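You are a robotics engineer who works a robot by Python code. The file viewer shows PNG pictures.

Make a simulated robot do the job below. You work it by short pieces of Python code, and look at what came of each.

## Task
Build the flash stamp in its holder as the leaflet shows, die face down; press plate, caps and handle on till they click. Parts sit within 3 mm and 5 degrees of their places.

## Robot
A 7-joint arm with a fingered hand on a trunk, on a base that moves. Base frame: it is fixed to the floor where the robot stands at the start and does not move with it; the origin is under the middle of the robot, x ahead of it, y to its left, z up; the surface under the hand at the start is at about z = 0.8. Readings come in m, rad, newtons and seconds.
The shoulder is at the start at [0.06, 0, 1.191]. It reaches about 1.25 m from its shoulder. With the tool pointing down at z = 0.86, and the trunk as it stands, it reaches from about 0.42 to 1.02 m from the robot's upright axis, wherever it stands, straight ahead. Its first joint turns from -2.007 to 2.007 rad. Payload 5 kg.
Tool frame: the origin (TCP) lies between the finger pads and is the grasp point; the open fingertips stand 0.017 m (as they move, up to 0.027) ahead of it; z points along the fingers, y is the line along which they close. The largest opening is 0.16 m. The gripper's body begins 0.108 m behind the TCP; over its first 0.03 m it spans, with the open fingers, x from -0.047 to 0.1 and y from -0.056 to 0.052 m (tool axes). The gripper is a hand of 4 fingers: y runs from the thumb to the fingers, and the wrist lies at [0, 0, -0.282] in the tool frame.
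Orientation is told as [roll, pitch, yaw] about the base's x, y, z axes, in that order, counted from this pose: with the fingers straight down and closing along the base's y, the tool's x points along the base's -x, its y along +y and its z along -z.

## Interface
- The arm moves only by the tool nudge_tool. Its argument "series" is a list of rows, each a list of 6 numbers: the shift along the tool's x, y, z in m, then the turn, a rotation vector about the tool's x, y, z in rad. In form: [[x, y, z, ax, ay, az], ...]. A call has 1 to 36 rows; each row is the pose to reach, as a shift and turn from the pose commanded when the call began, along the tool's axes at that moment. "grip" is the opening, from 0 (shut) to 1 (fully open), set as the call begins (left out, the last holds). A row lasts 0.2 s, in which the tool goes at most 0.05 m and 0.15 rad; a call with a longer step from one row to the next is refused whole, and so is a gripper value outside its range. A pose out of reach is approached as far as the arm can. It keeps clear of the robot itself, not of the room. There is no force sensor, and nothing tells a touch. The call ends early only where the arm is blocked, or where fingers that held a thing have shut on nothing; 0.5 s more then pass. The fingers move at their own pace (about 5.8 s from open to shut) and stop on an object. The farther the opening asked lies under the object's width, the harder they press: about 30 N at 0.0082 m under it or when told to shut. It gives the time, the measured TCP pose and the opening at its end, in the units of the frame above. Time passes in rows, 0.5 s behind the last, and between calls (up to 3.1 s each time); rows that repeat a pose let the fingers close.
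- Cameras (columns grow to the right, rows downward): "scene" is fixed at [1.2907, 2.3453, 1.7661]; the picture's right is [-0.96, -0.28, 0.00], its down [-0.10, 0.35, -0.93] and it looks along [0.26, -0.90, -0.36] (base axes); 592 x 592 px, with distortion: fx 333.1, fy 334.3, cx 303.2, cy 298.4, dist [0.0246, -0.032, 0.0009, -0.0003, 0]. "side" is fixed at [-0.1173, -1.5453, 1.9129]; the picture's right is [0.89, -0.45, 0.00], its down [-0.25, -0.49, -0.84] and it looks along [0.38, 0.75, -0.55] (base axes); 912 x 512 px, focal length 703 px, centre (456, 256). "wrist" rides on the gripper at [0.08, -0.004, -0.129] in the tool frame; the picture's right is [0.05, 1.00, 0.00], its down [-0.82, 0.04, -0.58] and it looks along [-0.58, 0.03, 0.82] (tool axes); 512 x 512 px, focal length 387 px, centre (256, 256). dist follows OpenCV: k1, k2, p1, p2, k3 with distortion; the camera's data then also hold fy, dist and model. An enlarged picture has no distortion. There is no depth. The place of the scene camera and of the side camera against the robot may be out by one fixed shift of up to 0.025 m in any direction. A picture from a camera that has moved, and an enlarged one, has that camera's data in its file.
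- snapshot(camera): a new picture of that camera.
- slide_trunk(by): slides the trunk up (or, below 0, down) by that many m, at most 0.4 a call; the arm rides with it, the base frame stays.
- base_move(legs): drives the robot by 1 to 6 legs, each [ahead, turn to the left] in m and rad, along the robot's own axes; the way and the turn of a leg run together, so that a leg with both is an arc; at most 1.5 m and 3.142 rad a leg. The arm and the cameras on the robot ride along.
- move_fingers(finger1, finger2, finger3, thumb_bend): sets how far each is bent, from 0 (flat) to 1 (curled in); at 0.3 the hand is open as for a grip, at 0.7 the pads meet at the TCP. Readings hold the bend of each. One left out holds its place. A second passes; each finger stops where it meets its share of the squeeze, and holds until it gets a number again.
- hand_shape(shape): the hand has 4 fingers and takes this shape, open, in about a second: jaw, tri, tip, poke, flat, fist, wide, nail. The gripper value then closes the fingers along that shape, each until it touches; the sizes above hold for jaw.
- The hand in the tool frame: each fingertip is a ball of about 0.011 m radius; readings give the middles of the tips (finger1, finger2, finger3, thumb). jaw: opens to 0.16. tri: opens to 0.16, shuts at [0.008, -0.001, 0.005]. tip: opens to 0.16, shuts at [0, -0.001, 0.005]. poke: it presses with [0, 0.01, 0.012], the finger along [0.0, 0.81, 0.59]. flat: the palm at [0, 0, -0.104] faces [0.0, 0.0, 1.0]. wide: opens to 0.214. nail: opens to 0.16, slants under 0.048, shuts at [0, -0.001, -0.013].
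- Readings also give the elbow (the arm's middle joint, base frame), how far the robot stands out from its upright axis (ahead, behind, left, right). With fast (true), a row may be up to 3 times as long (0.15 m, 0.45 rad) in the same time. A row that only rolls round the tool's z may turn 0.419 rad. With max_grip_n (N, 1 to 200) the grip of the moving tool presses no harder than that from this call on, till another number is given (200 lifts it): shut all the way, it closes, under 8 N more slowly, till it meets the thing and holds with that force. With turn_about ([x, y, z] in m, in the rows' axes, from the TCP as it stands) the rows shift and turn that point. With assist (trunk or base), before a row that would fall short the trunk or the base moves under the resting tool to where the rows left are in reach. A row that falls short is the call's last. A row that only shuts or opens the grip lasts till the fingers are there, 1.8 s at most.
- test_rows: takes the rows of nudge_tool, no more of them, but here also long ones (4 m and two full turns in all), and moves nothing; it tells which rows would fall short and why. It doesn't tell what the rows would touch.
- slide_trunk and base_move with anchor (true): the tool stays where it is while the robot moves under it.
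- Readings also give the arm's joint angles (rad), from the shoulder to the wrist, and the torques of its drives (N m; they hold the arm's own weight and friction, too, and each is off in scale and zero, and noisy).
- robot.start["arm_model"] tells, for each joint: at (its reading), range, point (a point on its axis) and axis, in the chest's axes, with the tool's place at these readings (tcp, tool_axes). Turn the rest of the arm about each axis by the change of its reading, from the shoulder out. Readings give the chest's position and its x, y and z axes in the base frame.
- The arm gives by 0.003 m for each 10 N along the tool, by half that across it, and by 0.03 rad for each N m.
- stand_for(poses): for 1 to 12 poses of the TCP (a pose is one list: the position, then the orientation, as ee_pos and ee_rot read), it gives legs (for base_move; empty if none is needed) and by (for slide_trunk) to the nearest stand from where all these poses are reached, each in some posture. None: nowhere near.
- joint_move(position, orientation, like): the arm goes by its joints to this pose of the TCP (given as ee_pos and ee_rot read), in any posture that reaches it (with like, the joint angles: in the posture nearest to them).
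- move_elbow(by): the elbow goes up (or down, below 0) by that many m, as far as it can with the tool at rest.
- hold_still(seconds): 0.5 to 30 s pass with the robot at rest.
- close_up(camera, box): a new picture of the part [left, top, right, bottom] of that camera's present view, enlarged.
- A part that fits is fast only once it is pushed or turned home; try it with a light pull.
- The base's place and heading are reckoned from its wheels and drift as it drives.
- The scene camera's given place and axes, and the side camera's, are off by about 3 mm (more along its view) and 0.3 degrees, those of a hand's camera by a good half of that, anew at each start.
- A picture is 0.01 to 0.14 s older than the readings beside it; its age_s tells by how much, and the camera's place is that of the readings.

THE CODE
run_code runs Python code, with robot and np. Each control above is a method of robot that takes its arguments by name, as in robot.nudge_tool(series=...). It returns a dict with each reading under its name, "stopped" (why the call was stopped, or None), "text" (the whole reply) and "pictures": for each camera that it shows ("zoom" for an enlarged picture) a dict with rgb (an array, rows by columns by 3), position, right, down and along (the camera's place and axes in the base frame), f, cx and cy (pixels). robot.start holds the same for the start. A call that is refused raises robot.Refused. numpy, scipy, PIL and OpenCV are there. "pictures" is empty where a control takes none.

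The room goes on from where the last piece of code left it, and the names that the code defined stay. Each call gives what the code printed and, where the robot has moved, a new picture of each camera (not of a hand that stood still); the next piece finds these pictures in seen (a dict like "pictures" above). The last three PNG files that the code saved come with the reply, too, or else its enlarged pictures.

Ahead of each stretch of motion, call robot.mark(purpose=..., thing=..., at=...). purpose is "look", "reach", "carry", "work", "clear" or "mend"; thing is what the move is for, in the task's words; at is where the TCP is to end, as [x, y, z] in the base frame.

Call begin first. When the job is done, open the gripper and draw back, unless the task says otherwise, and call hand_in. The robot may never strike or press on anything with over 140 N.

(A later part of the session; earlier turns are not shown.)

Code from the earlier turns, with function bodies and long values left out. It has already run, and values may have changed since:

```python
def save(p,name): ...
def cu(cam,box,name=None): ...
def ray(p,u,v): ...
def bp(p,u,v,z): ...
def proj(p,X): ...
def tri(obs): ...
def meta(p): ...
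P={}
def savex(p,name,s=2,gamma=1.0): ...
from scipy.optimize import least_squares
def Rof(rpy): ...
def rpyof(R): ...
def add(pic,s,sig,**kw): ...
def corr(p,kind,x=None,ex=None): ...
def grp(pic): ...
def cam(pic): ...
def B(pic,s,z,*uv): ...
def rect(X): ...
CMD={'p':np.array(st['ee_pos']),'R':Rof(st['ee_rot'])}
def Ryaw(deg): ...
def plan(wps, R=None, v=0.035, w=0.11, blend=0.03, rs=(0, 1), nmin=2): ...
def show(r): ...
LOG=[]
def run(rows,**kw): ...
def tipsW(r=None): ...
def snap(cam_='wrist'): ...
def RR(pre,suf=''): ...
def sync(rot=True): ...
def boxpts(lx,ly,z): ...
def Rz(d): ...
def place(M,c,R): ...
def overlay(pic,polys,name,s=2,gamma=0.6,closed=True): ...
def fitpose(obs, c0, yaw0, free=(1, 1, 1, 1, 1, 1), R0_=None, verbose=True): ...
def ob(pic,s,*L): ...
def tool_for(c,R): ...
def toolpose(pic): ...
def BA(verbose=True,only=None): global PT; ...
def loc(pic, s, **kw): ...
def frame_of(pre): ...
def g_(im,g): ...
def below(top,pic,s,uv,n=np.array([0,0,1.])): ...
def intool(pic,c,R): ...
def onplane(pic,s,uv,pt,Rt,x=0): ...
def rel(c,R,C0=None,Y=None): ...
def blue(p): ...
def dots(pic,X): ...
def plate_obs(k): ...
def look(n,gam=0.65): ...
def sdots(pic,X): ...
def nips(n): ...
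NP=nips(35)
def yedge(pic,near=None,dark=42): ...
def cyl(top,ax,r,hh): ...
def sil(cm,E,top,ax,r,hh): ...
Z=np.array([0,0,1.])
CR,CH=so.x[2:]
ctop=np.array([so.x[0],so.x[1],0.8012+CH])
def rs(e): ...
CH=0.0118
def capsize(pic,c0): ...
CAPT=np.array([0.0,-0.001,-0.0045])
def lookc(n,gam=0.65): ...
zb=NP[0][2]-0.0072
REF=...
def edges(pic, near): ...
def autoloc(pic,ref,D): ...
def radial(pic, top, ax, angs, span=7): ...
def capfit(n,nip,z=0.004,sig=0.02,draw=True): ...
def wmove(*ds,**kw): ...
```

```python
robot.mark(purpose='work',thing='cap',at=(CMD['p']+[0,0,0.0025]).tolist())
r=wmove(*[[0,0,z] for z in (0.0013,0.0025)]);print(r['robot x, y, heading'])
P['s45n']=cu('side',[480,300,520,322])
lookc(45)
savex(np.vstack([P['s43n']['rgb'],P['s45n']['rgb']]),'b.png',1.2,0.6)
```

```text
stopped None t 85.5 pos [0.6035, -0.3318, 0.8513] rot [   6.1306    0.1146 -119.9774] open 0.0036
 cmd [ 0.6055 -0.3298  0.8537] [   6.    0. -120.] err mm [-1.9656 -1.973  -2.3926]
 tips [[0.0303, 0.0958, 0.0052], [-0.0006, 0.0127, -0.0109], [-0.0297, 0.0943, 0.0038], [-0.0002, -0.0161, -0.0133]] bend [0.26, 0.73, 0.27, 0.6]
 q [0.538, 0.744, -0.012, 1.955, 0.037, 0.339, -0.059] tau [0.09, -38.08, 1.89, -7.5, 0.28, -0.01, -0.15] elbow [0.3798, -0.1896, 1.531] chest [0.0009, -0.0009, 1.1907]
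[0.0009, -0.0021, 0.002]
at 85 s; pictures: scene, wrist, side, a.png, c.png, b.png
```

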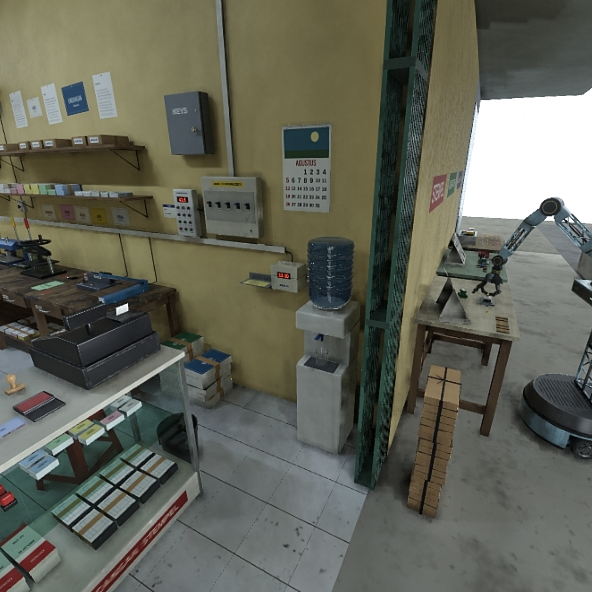

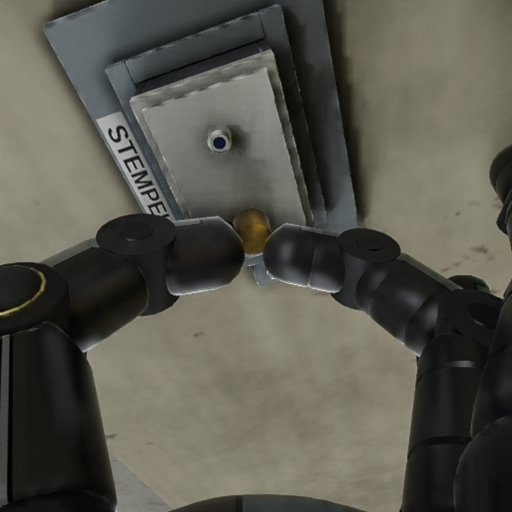

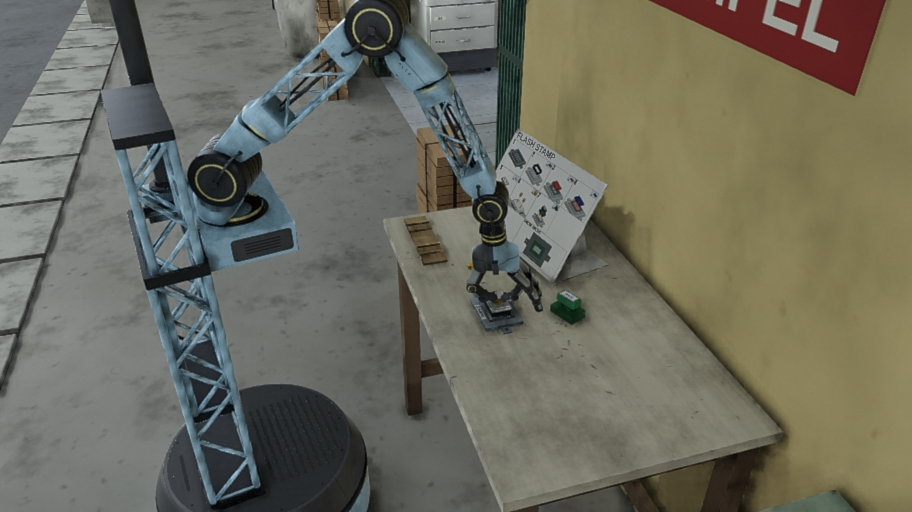

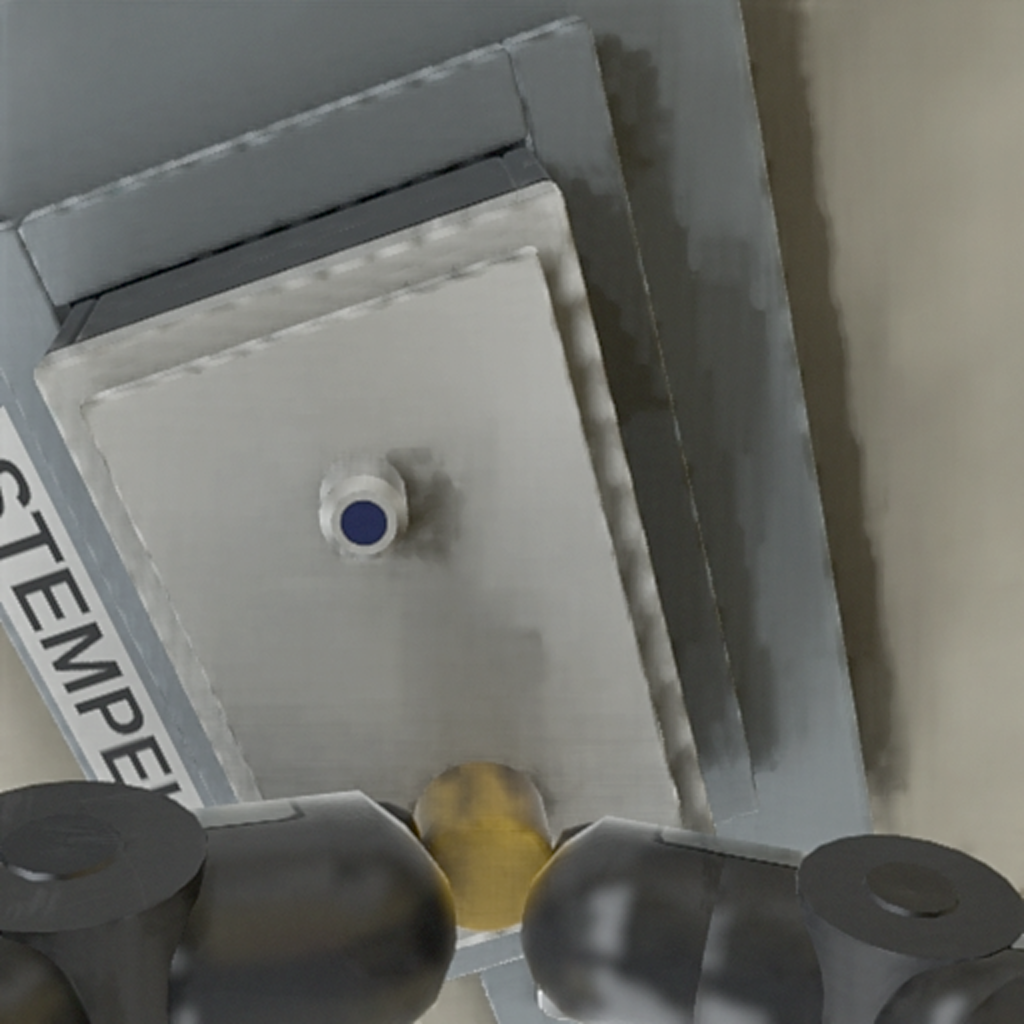

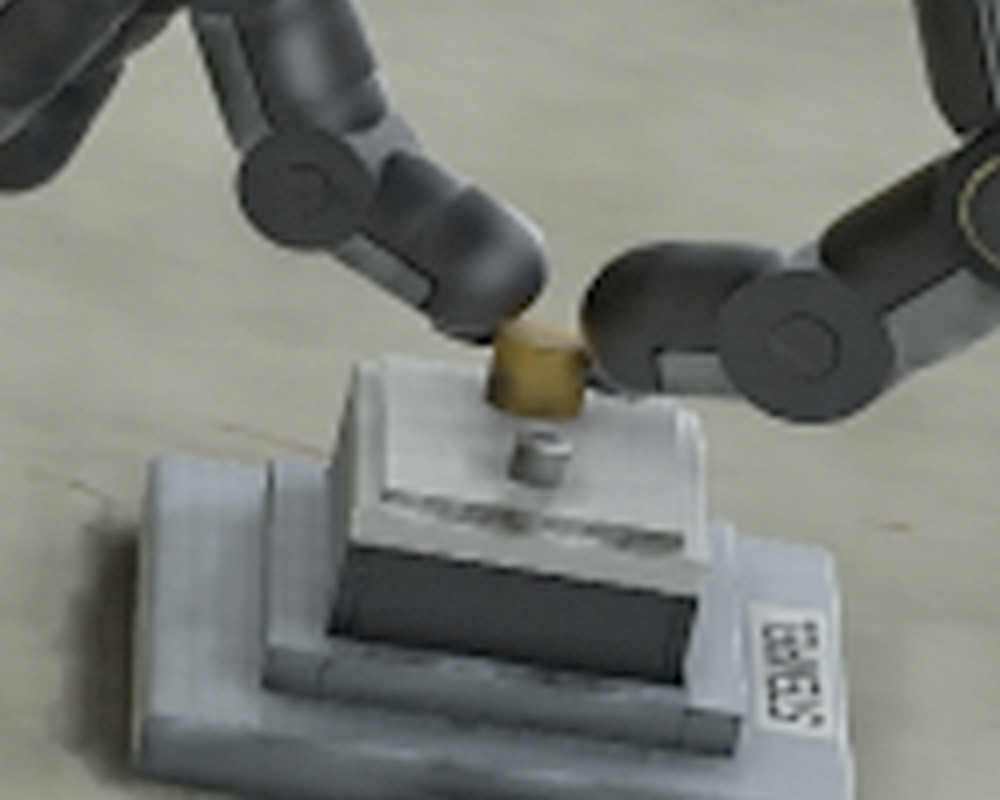

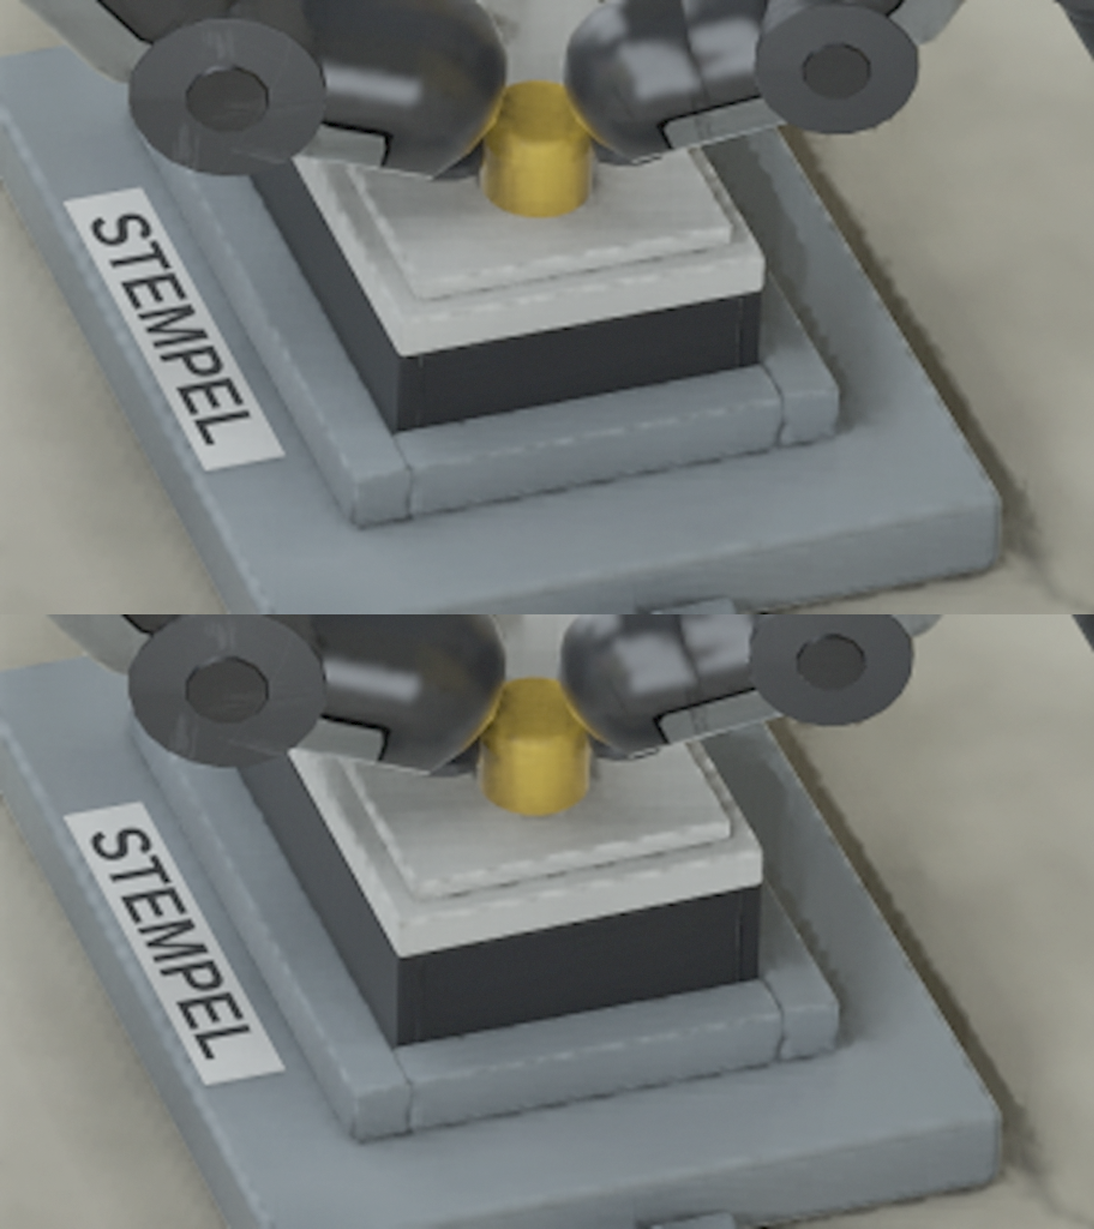

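```python
robot.mark(purpose='carry',thing='cap',at=[0.6052,-0.3303,0.8487])
r=wmove([0.0003,0.0004,-0.002],[0.0003,0.0004,-0.0035])
robot.mark(purpose='clear',thing='cap',at=[0.6052,-0.3303,0.878])
r=wmove(*[[0,0,z] for z in (0,0.0002,0.0006,0.003,0.012,0.023,0.03)],grip=0.018/0.16)
lookc(46)
```

```text
stopped None t 86.3 pos [0.6051, -0.3301, 0.8487] rot [   6.1306    0.1146 -120.0347] open 0.0039
 cmd [ 0.6058 -0.3294  0.8502] [   6.    0. -120.] err mm [-0.6656 -0.673  -1.4926]
 tips [[0.0303, 0.0958, 0.0052], [-0.0006, 0.0127, -0.0109], [-0.0297, 0.0943, 0.0038], [-0.0002, -0.0161, -0.0133]] bend [0.26, 0.73, 0.27, 0.6]
 q [0.536, 0.749, -0.014, 1.951, 0.038, 0.335, -0.058] tau [-1.42, -38.21, 2.43, -5.72, 0.12, 0.01, -0.04] elbow [0.3809, -0.1928, 1.5275] chest [0.0009, -0.0009, 1.1907]
stopped None t 89.2 pos [0.6031, -0.3306, 0.8775] rot [   6.1306    0.1146 -119.9774] open 0.0185
 cmd [ 0.6058 -0.3294  0.8802] [   6.    0. -120.] err mm [-2.6656 -1.173  -2.6926]
 tips [[0.0299, 0.1249, -0.0155], [-0.0001, 0.0195, -0.0125], [-0.0298, 0.1255, -0.0149], [-0.0009, -0.0219, -0.0132]] bend [0.01, 0.71, 0.01, 0.56]
 q [0.536, 0.696, -0.016, 1.962, 0.037, 0.377, -0.058] tau [0.17, -37.89, 1.15, -7.4, 0.05, -0.01, -0.14] elbow [0.3624, -0.1822, 1.5457] chest [0.0012, -0.001, 1.1906]
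at 89 s; pictures: scene, wrist, side, a.png, b.png, c.png
```

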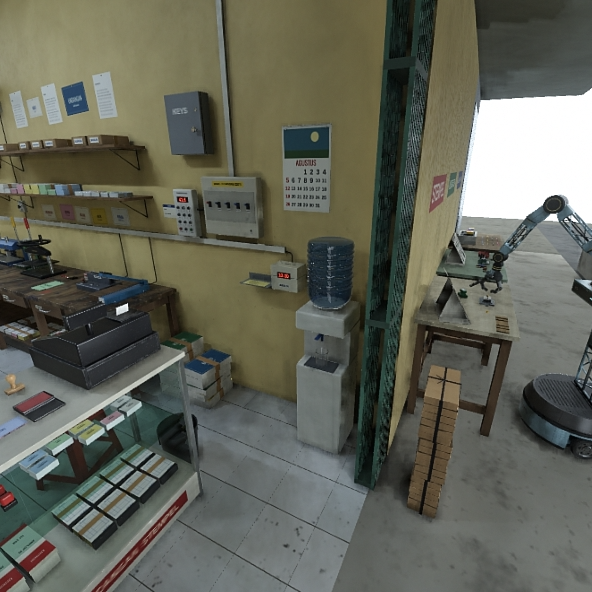

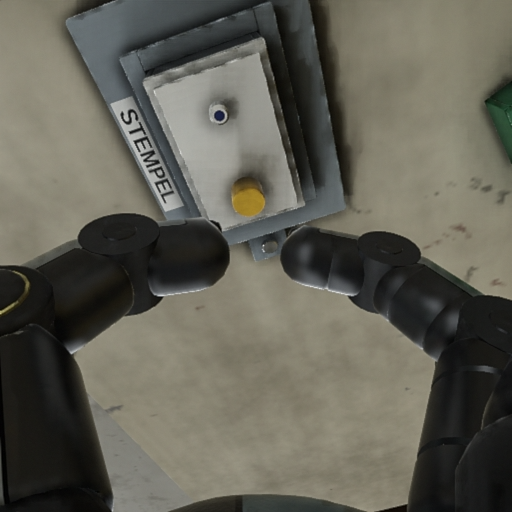

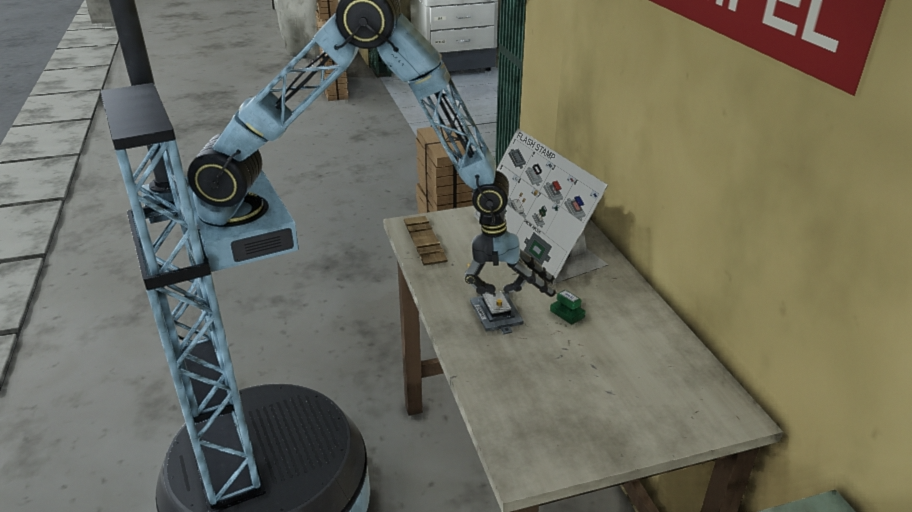

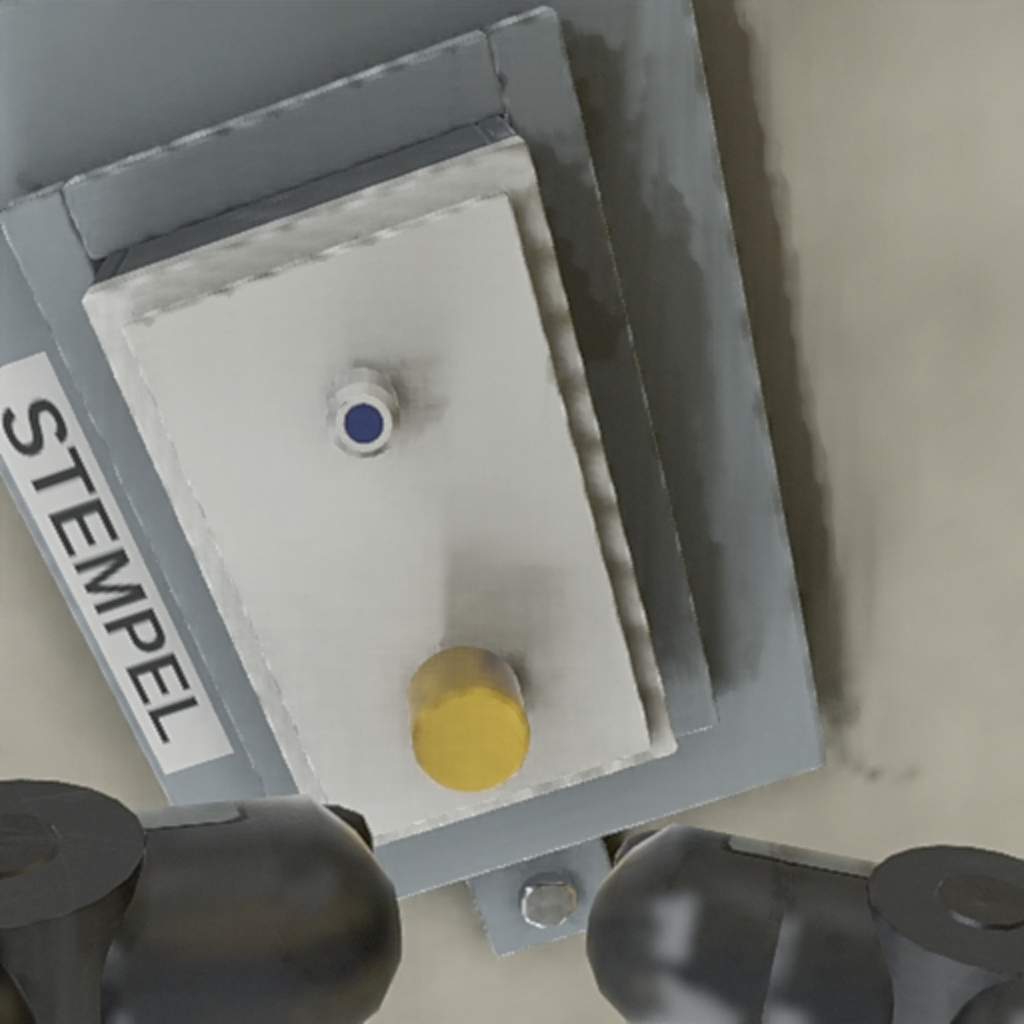

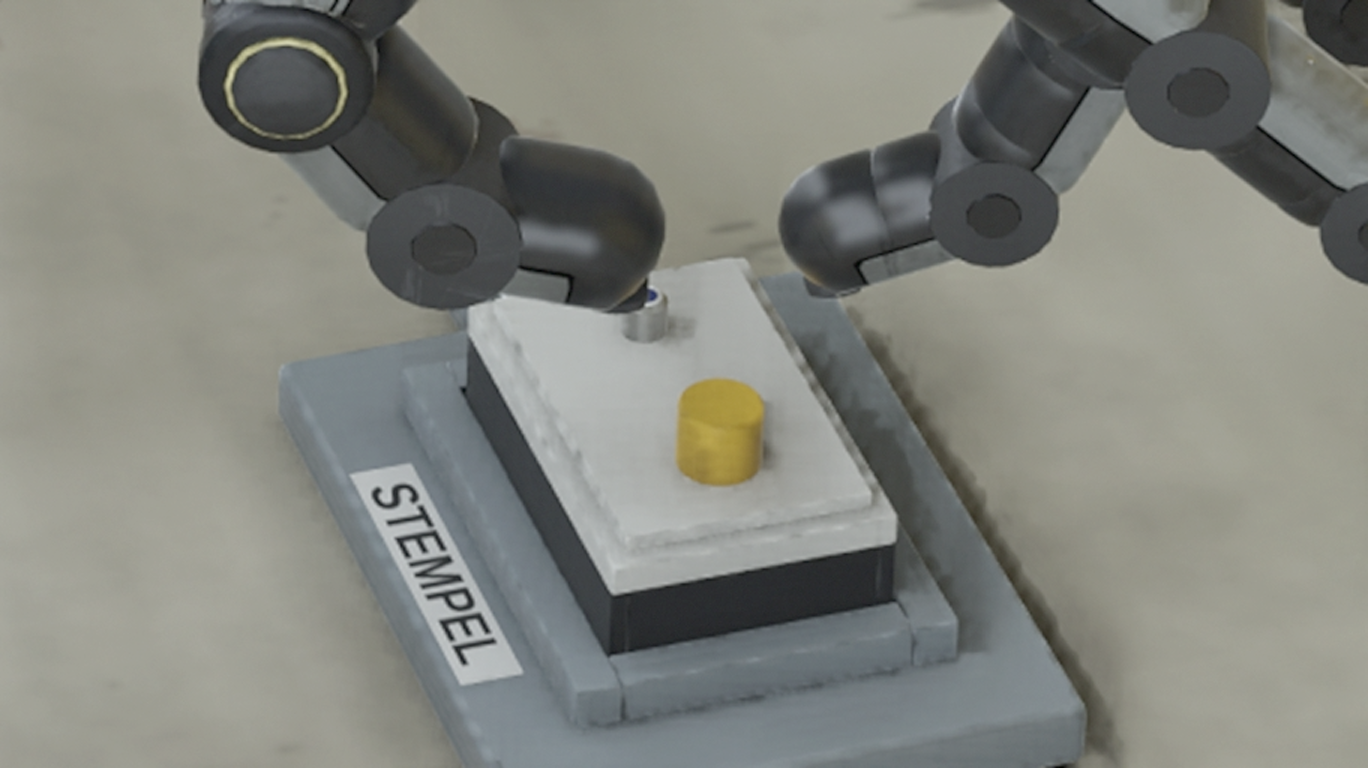

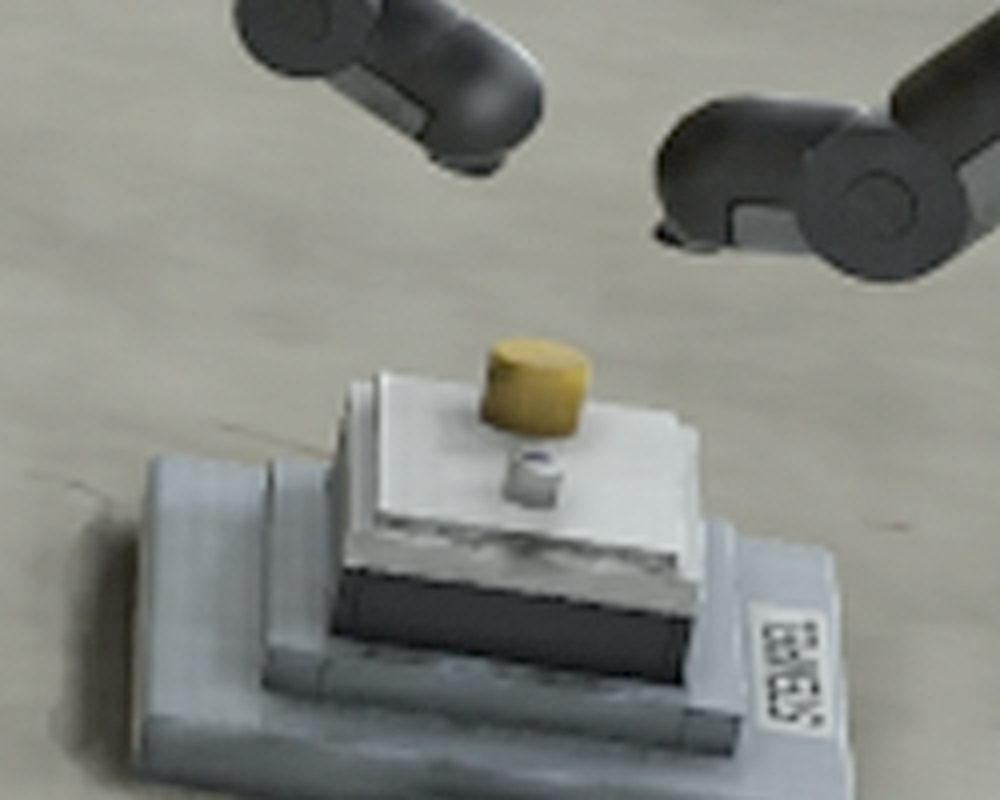

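```python
pt,Rt=loc('w46f',2,p_nr=(94,263),p_fr=(506,112),st4=(44,350),st2=(234,752),st1=(166,774),po_fr=(555,9),po_fl=(719,723),bolt1=(548,904))
N2n=bp(cam('w46f'),364/2,423/2,NP[1][2]);print(N2n-NP[1]);NP[1]=N2n;PT['N2']=N2n
for n,(u,v),dz in [('bt_nr',(123,329),0),('bt_fr',(508,195),0),('lt_nr',(81,301),-0.0032),('lt_fr',(527,143),-0.0032),('lt_fl',(678,751),-0.0032),('bt_fl',(651,750),0)]:
    X=bp(cam('w46f'),u/2,v/2,zb+dz);print(n,X-PT.get(n,X));PT[n]=X
P['s46c']=cu('side',[440,250,500,284]);Es=yedge('s46c',PT['cap2']);cs_=cam('s46c');savex(P['s46c'],'b.png',1)
so=least_squares(lambda x:sil(cs_,Es,np.array([x[0],x[1],0.8012+CH]),Z,CR,CH),PT['cap2'][:2],x_scale=0.001,loss='soft_l1');print(so.x,np.std(so.fun),len(Es))
ctop2=PT['cap2']+(ctop-PT['cap1']);print(ctop2)
CMD['p']=pt+[0.0004,0.0002,0.0004]
tgt=ctop2+[0,0,0.006]-CMD['R']@CAPT
robot.mark(purpose='reach',thing='cap',at=(ctop2-CMD['R']@CAPT).tolist())
r=run(plan([tgt+[0,0,0.065],tgt],v=0.03,blend=0.07))
P['w47c']=cu('wrist',[200,180,320,300]); savex(P['w47c'],'a.png',2,0.55)
P['s47c']=cu('side',[440,245,500,279]); savex(P['s47c'],'b.png',1.5,0.55)
P['c47c']=cu('scene',[467,291,507,331]); savex(P['c47c']['rgb'][170:370,170:420],'c.png',4,0.6)
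capsize('w47c',ctop2)
```

```text
w46f ex [-0.0001  0.0007  0.0003  0.0006  0.0003 -0.0005] res [-0.8 -0.9  0.4 -0.1  0.6  0.7 -0.3 -0.  -0.5  0.2  0.1  0.7  0.4 -0.6
  0.1 -0.1]
 tool [ 0.6042 -0.3303  0.8783] [   6.0708   -0.0711 -119.9009]
[-0.0003  0.0002  0.    ]
bt_nr [-0.0002  0.      0.    ]
bt_fr [-0.0003 -0.0002  0.    ]
lt_nr [-0.0004  0.      0.    ]
lt_fr [-0.0003  0.0002  0.    ]
lt_fl [0. 0. 0.]
bt_fl [0. 0. 0.]
[ 0.6432 -0.1029] 8.487371985970054 162
[ 0.6428 -0.1032  0.813 ]
stopped None t 92.1 pos [0.6443, -0.1046, 0.8124] rot [   6.1306    0.     -120.0347] open 0.0187
 cmd [ 0.6441 -0.1039  0.8146] [   6.    0. -120.] err mm [ 0.2467 -0.6948 -2.1808]
 tips [[0.0299, 0.1249, -0.0155], [-0.0001, 0.0195, -0.0125], [-0.0298, 0.1255, -0.0149], [-0.0009, -0.0219, -0.0132]] bend [0.01, 0.71, 0.01, 0.56]
 q [0.087, 0.778, -0.087, 2.046, 0.105, 0.22, 0.276] tau [-0.57, -36.77, 1.07, -5.36, 0.2, -0.03, -0.02] elbow [0.4418, -0.0373, 1.5168] chest [0.0009, -0.0007, 1.1907]
by size [ 1.6526 -2.955   1.0022] by readings [-0.7869 -2.9475 -0.4009]
at 92 s; pictures: scene, wrist, side, a.png, b.png, c.png
```

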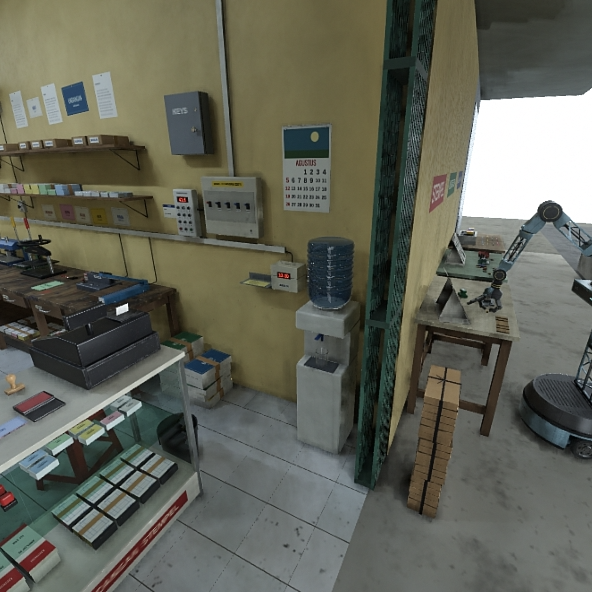

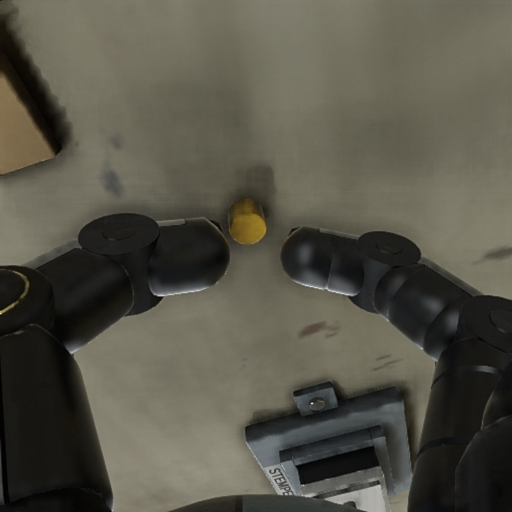

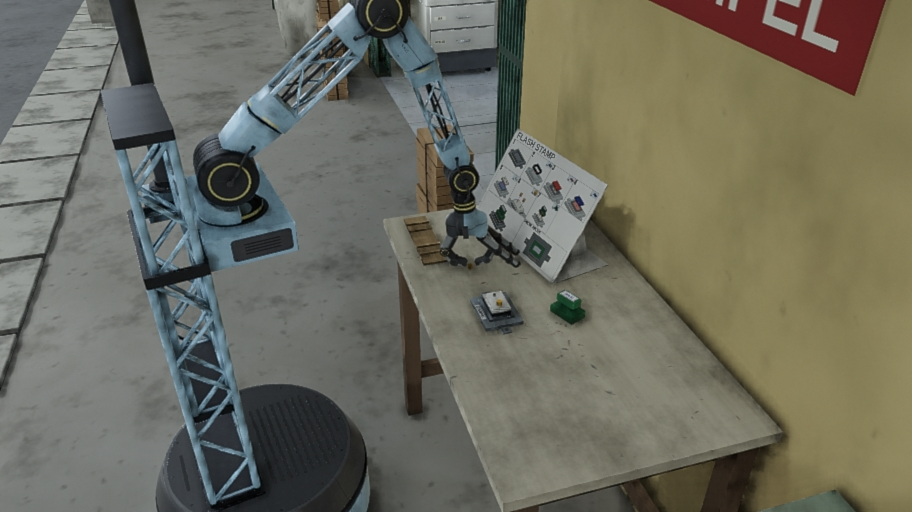

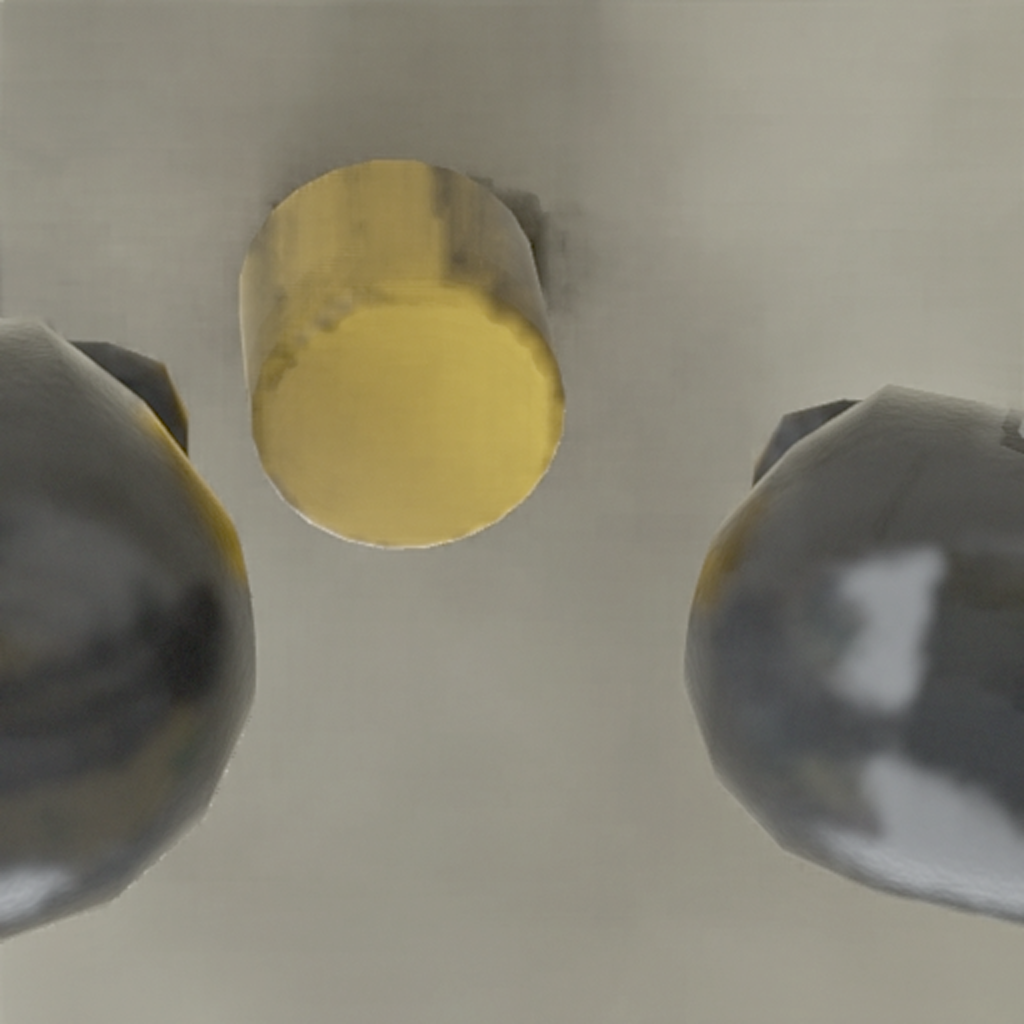

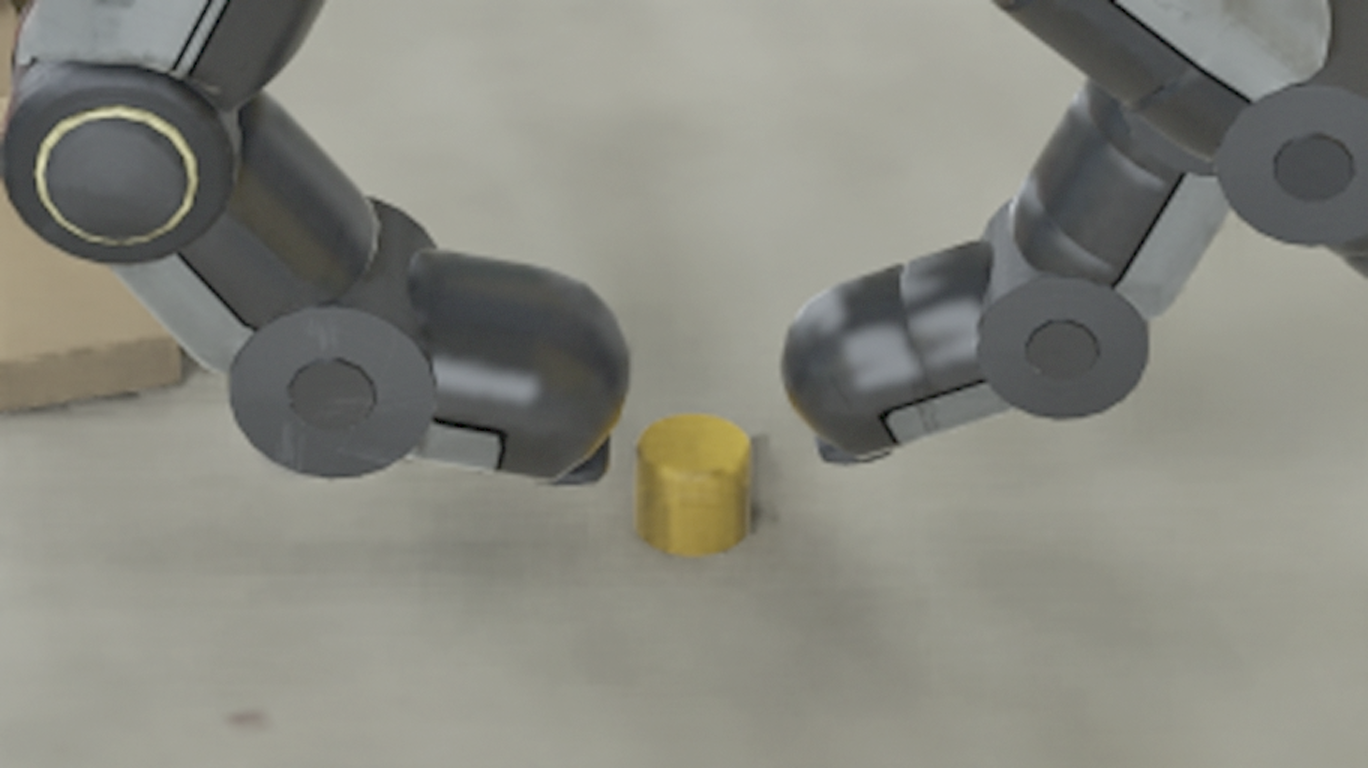

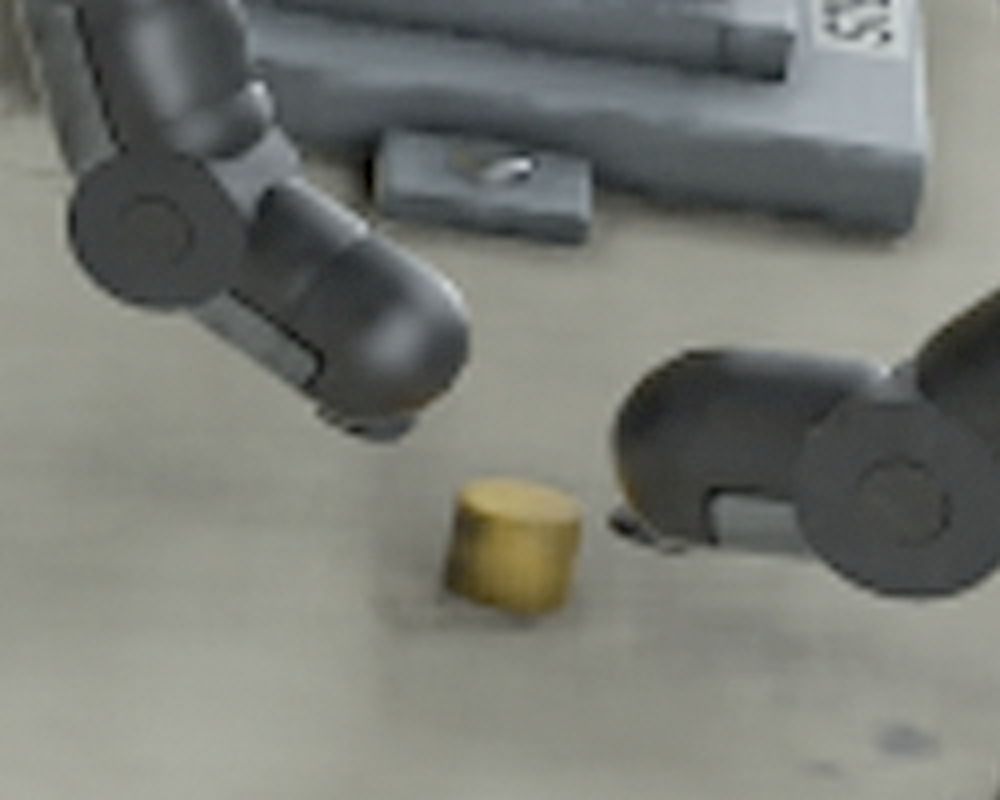

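```python
import inspect
print(CMD)
P['w48c']=cu('wrist',[200,180,320,300])
print(capsize('w48c',ctop2))
savex(P['w48c'],'a.png',2,1)
```

```text
{'p': array([ 0.6441, -0.1039,  0.8146]), 'R': array([[ 0.5   ,  0.8613,  0.0905],
       [ 0.866 , -0.4973, -0.0523],
       [-0.    ,  0.1045, -0.9945]])}
by size [ 1.6432 -2.9491  1.0298] by readings [-0.7869 -2.9475 -0.4009]
[ 0.0016 -0.0029  0.001 ]
at 92 s; pictures: a.png
```

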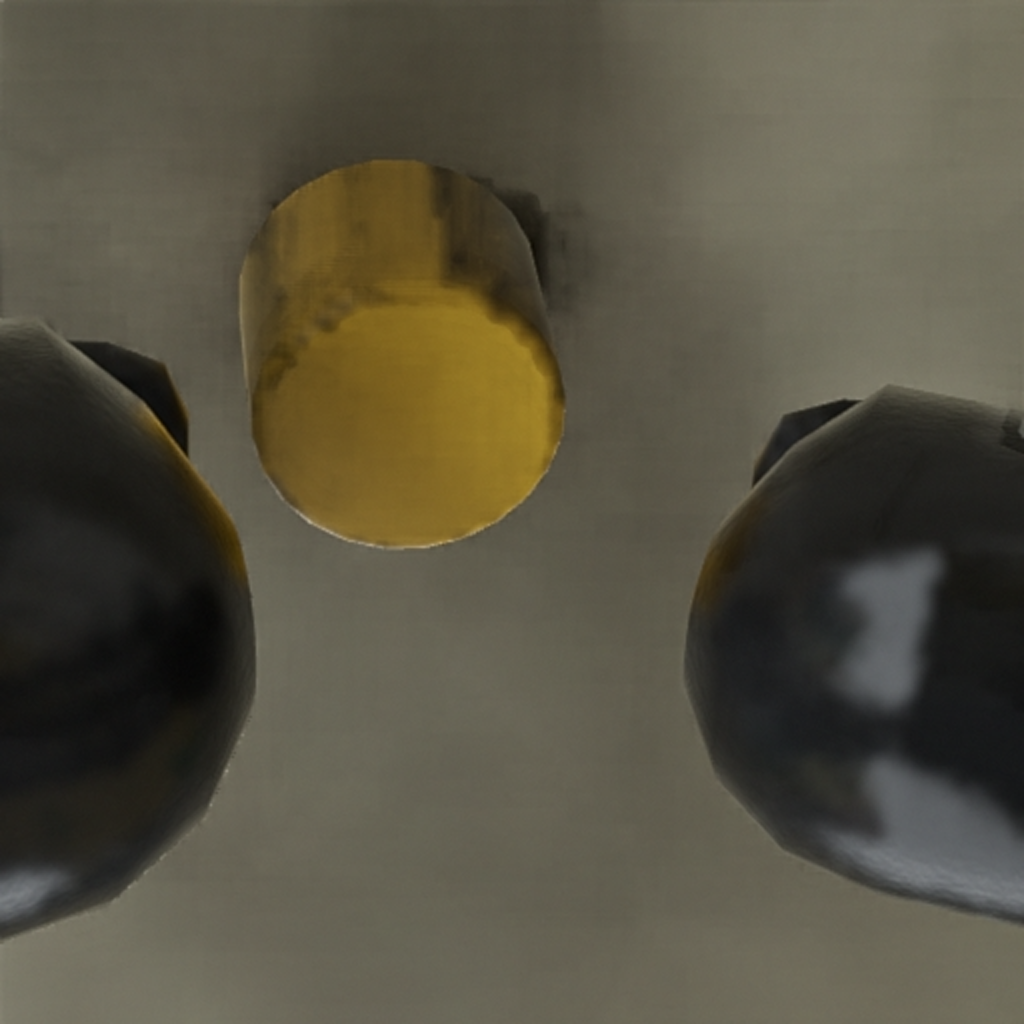

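```python
d=np.array([0.0016,-0.0018,0.0053])
robot.mark(purpose='reach',thing='second cap',at=(CMD['p']+CMD['R']@d).tolist())
run([np.r_[d*[0.8,0.8,0.45],0,0,0],np.r_[d,0,0,0]])
P['w49c']=cu('wrist',[200,180,320,300])
print(capsize('w49c',ctop2))
savex(P['w49c'],'a.png',2,1)
```

```text
stopped None t 92.8 pos [0.6433, -0.1016, 0.8082] rot [   6.1306    0.1146 -120.0347] open 0.0187
 cmd [ 0.6438 -0.1019  0.8091] [   6.    0. -120.] err mm [-0.4828  0.3015 -0.9217]
 tips [[0.0299, 0.1249, -0.0155], [-0.0001, 0.0195, -0.0125], [-0.0298, 0.1255, -0.0149], [-0.0009, -0.0219, -0.0132]] bend [0.01, 0.71, 0.01, 0.56]
 q [0.084, 0.787, -0.086, 2.049, 0.106, 0.211, 0.278] tau [-0.5, -37.93, 0.43, -5.52, 0.04, -0.06, -0.02] elbow [0.4435, -0.0344, 1.5118] chest [0.001, -0.0008, 1.1907]
by size [ 0.2543 -0.1896 -3.3522] by readings [-1.3963  0.5851 -4.933 ]
[ 0.0003 -0.0002 -0.0034]
at 93 s; pictures: scene, wrist, side, a.png
```

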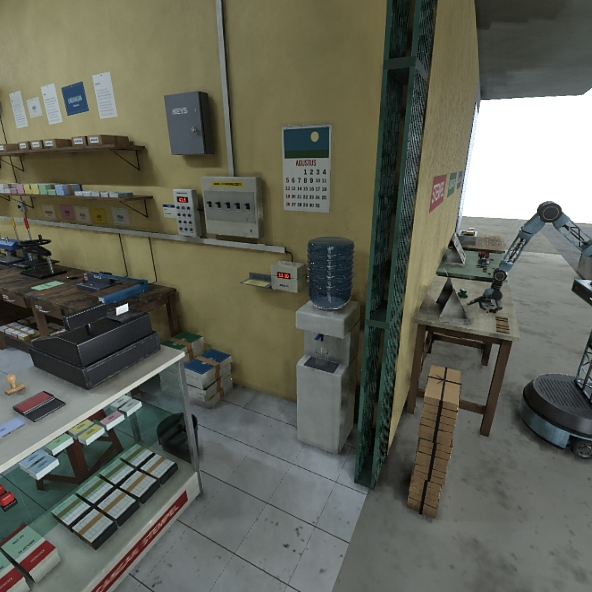

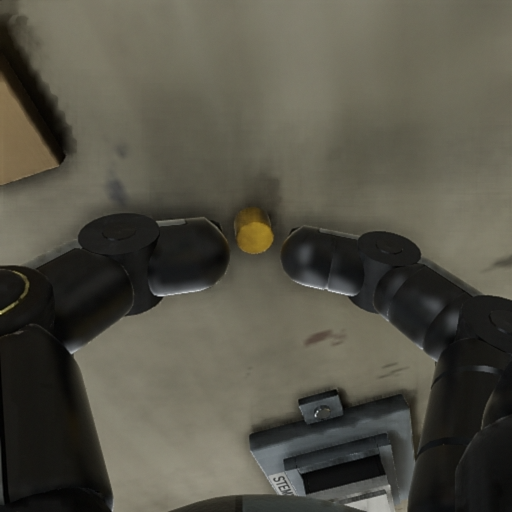

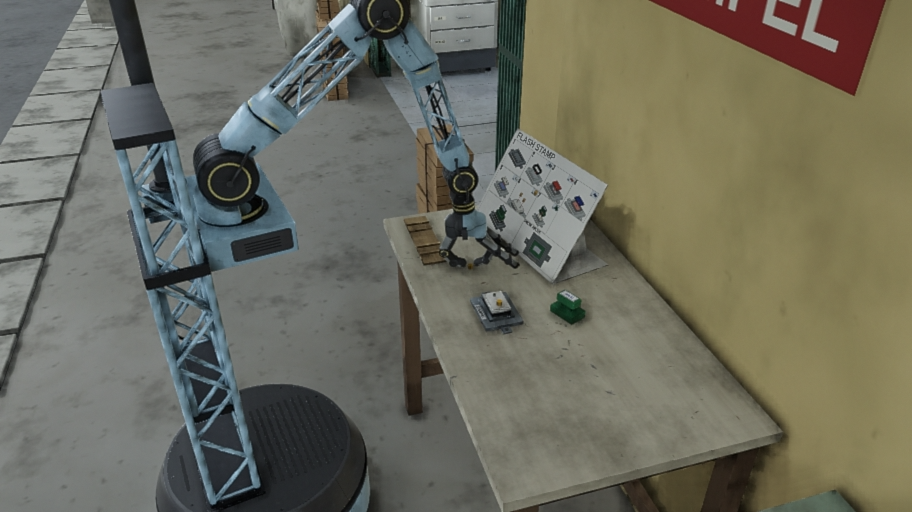

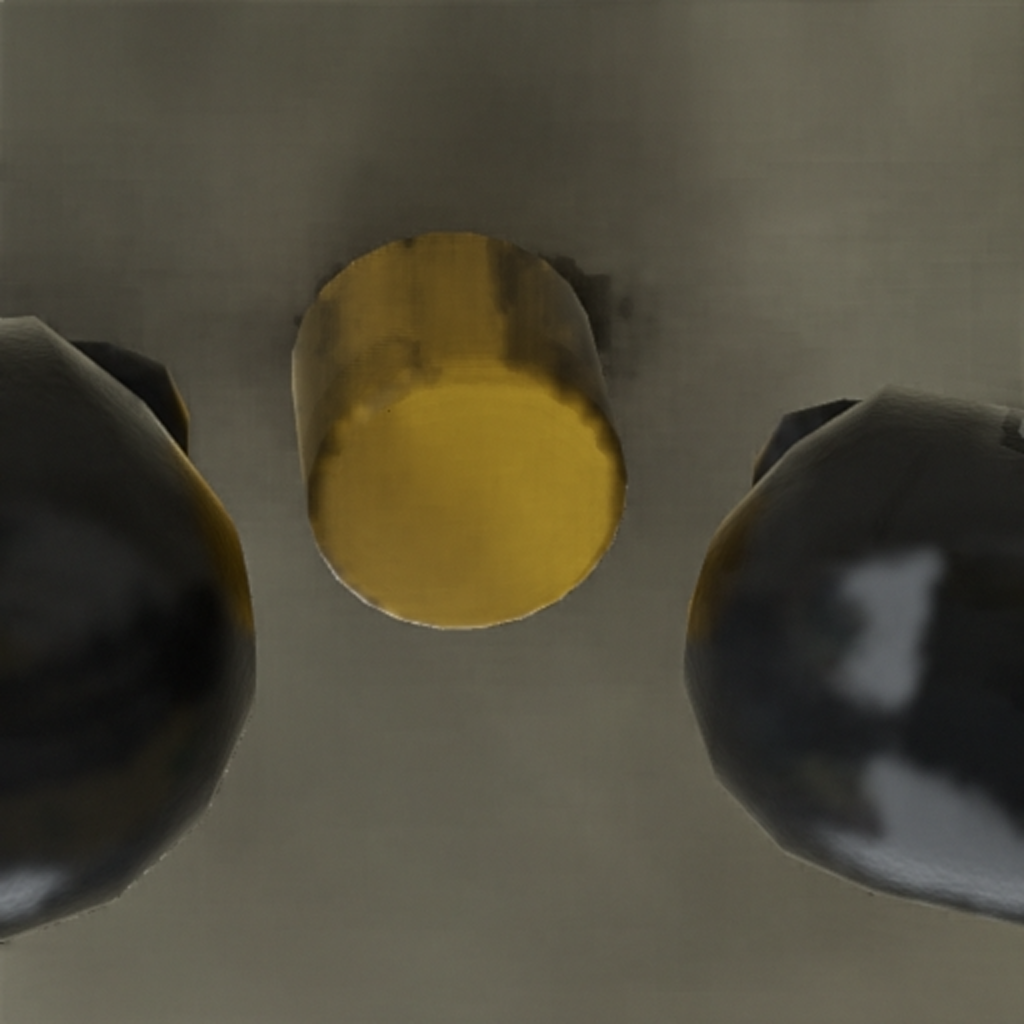

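```python
for k in P:
    if k.startswith('w') and k.endswith('c') and int(''.join(ch for ch in k if ch.isdigit()))>=33:
        pt,Rt=toolpose(k)
        try:
            print(k,pt,end=' ');capsize(k,pt+Rt@CAPT)
        except Exception as e: print('x',e)
for i,l in enumerate(LOG[-18:]):
    r=l[2];print(i,l[0],r['ee_pos'],np.degrees(r['ee_rot']).round(1),[ (k,r[k]) for k in r if 'open' in k or k=='time'])
```

```text
w36c [ 0.4764 -0.4161  0.8155] by size [ 0.3472 -0.22    2.9162] by readings [-0.  -1.  -4.5]
w37c [ 0.4767 -0.418   0.8095] by size [ 0.2533 -1.2912 -2.8489] by readings [ 0.  -1.  -4.5]
w38c [ 0.4761 -0.4189  0.8077] by size [-6.5324 -0.3055  4.8497] by readings [-0.  -1.  -4.5]
w39c [ 0.4768 -0.4181  0.8309] by size [-0.3889 -0.5908 -3.7591] by readings [-0.  -1.  -4.5]
w40c [ 0.6064 -0.3283  0.8598] by size [-0.8125 -0.4794 -3.0972] by readings [ 0.  -1.  -4.5]
w41c [ 0.6057 -0.3299  0.8567] by size [-0.775  -0.3969 -3.1293] by readings [-0.  -1.  -4.5]
w42c [ 0.6049 -0.3304  0.8509] by size [-0.0864 -0.0332 -4.065 ] by readings [ 0.  -1.  -4.5]
w43c [ 0.6039 -0.33    0.8478] by size [-1.0338  0.3903 -3.4474] by readings [-0.  -1.  -4.5]
w44c [ 0.6055 -0.329   0.8482] by size [-1.2865 -0.0923 -2.0681] by readings [-0.  -1.  -4.5]
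w45c [ 0.6041 -0.3314  0.8528] by size [-0.7176  0.095  -2.5409] by readings [-0.  -1.  -4.5]
w46c [ 0.6042 -0.3303  0.8783] by size [-4.4819 -2.9262 33.8221] by readings [-0.  -1.  -4.5]
w47c [ 0.6458 -0.104   0.8129] by size [ 1.6526 -2.955   1.0022] by readings [ 0.  -1.  -4.5]
w48c [ 0.6458 -0.104   0.8129] by size [ 1.6432 -2.9491  1.0298] by readings [ 0.  -1.  -4.5]
w49c [ 0.6434 -0.1019  0.808 ] by size [ 0.2543 -0.1896 -3.3522] by readings [ 0.  -1.  -4.5]
0 [ 0.607  -0.3097  0.8218] [0.6083, -0.3095, 0.832] [   1.    -0.2 -100.4] [('opening', 0.0418)]
1 [ 0.6069 -0.3102  0.8375] [0.6074, -0.3085, 0.8385] [   0.9    0.1 -100.4] [('opening', 0.0398)]
2 [ 0.6071 -0.3102  0.8327] [0.6082, -0.3096, 0.8341] [   0.9    0.1 -100.4] [('opening', 0.0395)]
3 [ 0.6066 -0.3103  0.8727] [0.6099, -0.3116, 0.873] [   0.9    0.1 -100.4] [('opening', 0.0488)]
4 [ 0.4766 -0.4173  0.815 ] [0.4751, -0.4173, 0.8149] [   6.     0.1 -120.1] [('opening', 0.0169)]
5 [ 0.4769 -0.4186  0.8087] [0.4774, -0.4178, 0.8096] [   6.     0.1 -120. ] [('opening', 0.0169)]
6 [ 0.4766 -0.4182  0.8074] [0.4773, -0.4176, 0.8058] [   6.     0.1 -120. ] [('opening', 0.0058)]
7 [ 0.4774 -0.4188  0.8326] [0.4774, -0.4174, 0.8314] [   6.     0.1 -120. ] [('opening', 0.0057)]
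8 [ 0.6058 -0.3304  0.86  ] [0.6054, -0.3285, 0.8585] [   5.9    0.  -120.1] [('opening', 0.0057)]
9 [ 0.6057 -0.3298  0.8569] [0.6047, -0.3312, 0.856] [   6.     0.1 -120. ] [('opening', 0.0057)]
10 [ 0.6053 -0.3301  0.8519] [0.6047, -0.3314, 0.8505] [   6.     0.1 -120.1] [('opening', 0.0057)]
11 [ 0.6055 -0.3298  0.8424] [0.6038, -0.3304, 0.848] [   6.3    0.1 -119.9] [('opening', 0.0064)]
12 [ 0.6055 -0.3298  0.8512] [0.605, -0.3308, 0.8484] [   6.1    0.1 -120. ] [('opening', 0.004)]
13 [ 0.6055 -0.3298  0.8537] [0.6035, -0.3318, 0.8513] [   6.1    0.1 -120. ] [('opening', 0.0036)]
14 [ 0.6058 -0.3294  0.8502] [0.6051, -0.3301, 0.8487] [   6.1    0.1 -120. ] [('opening', 0.0039)]
15 [ 0.6058 -0.3294  0.8802] [0.6031, -0.3306, 0.8775] [   6.1    0.1 -120. ] [('opening', 0.0185)]
16 [ 0.6441 -0.1039  0.8146] [0.6443, -0.1046, 0.8124] [   6.1    0.  -120. ] [('opening', 0.0187)]
17 [ 0.6438 -0.1019  0.8091] [0.6433, -0.1016, 0.8082] [   6.1    0.1 -120. ] [('opening', 0.0187)]
at 93 s; pictures: none, as the robot has not moved
```

```python
d=np.array([0.0002,0.0005,0.0009])
run([np.r_[d,0,0,0]]*6,grip=0,max_grip_n=6)
P['w50c']=cu('wrist',[200,180,320,300])
savex(P['w50c'],'a.png',2,1);savex(P['w38c'],'b.png',2,1)
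```

```text
stopped None t 94.5 pos [0.6439, -0.1049, 0.806] rot [   6.1306    0.1146 -119.9774] open 0.0063
 cmd [ 0.6444 -0.102   0.8083] [   6.    0. -120.] err mm [-0.4949 -2.8761 -2.2789]
 tips [[0.0299, 0.1075, -0.0012], [-0.0002, 0.0134, -0.0115], [-0.0302, 0.108, -0.0014], [-0.0003, -0.0172, -0.0139]] bend [0.15, 0.73, 0.16, 0.59]
 q [0.087, 0.789, -0.086, 2.047, 0.106, 0.209, 0.276] tau [-0.5, -37.67, 0.88, -5.35, 0.04, -0.04, -0.08] elbow [0.4446, -0.0378, 1.5117] chest [0.001, -0.0008, 1.1907]
at 94 s; pictures: scene, wrist, side, a.png, b.png
```

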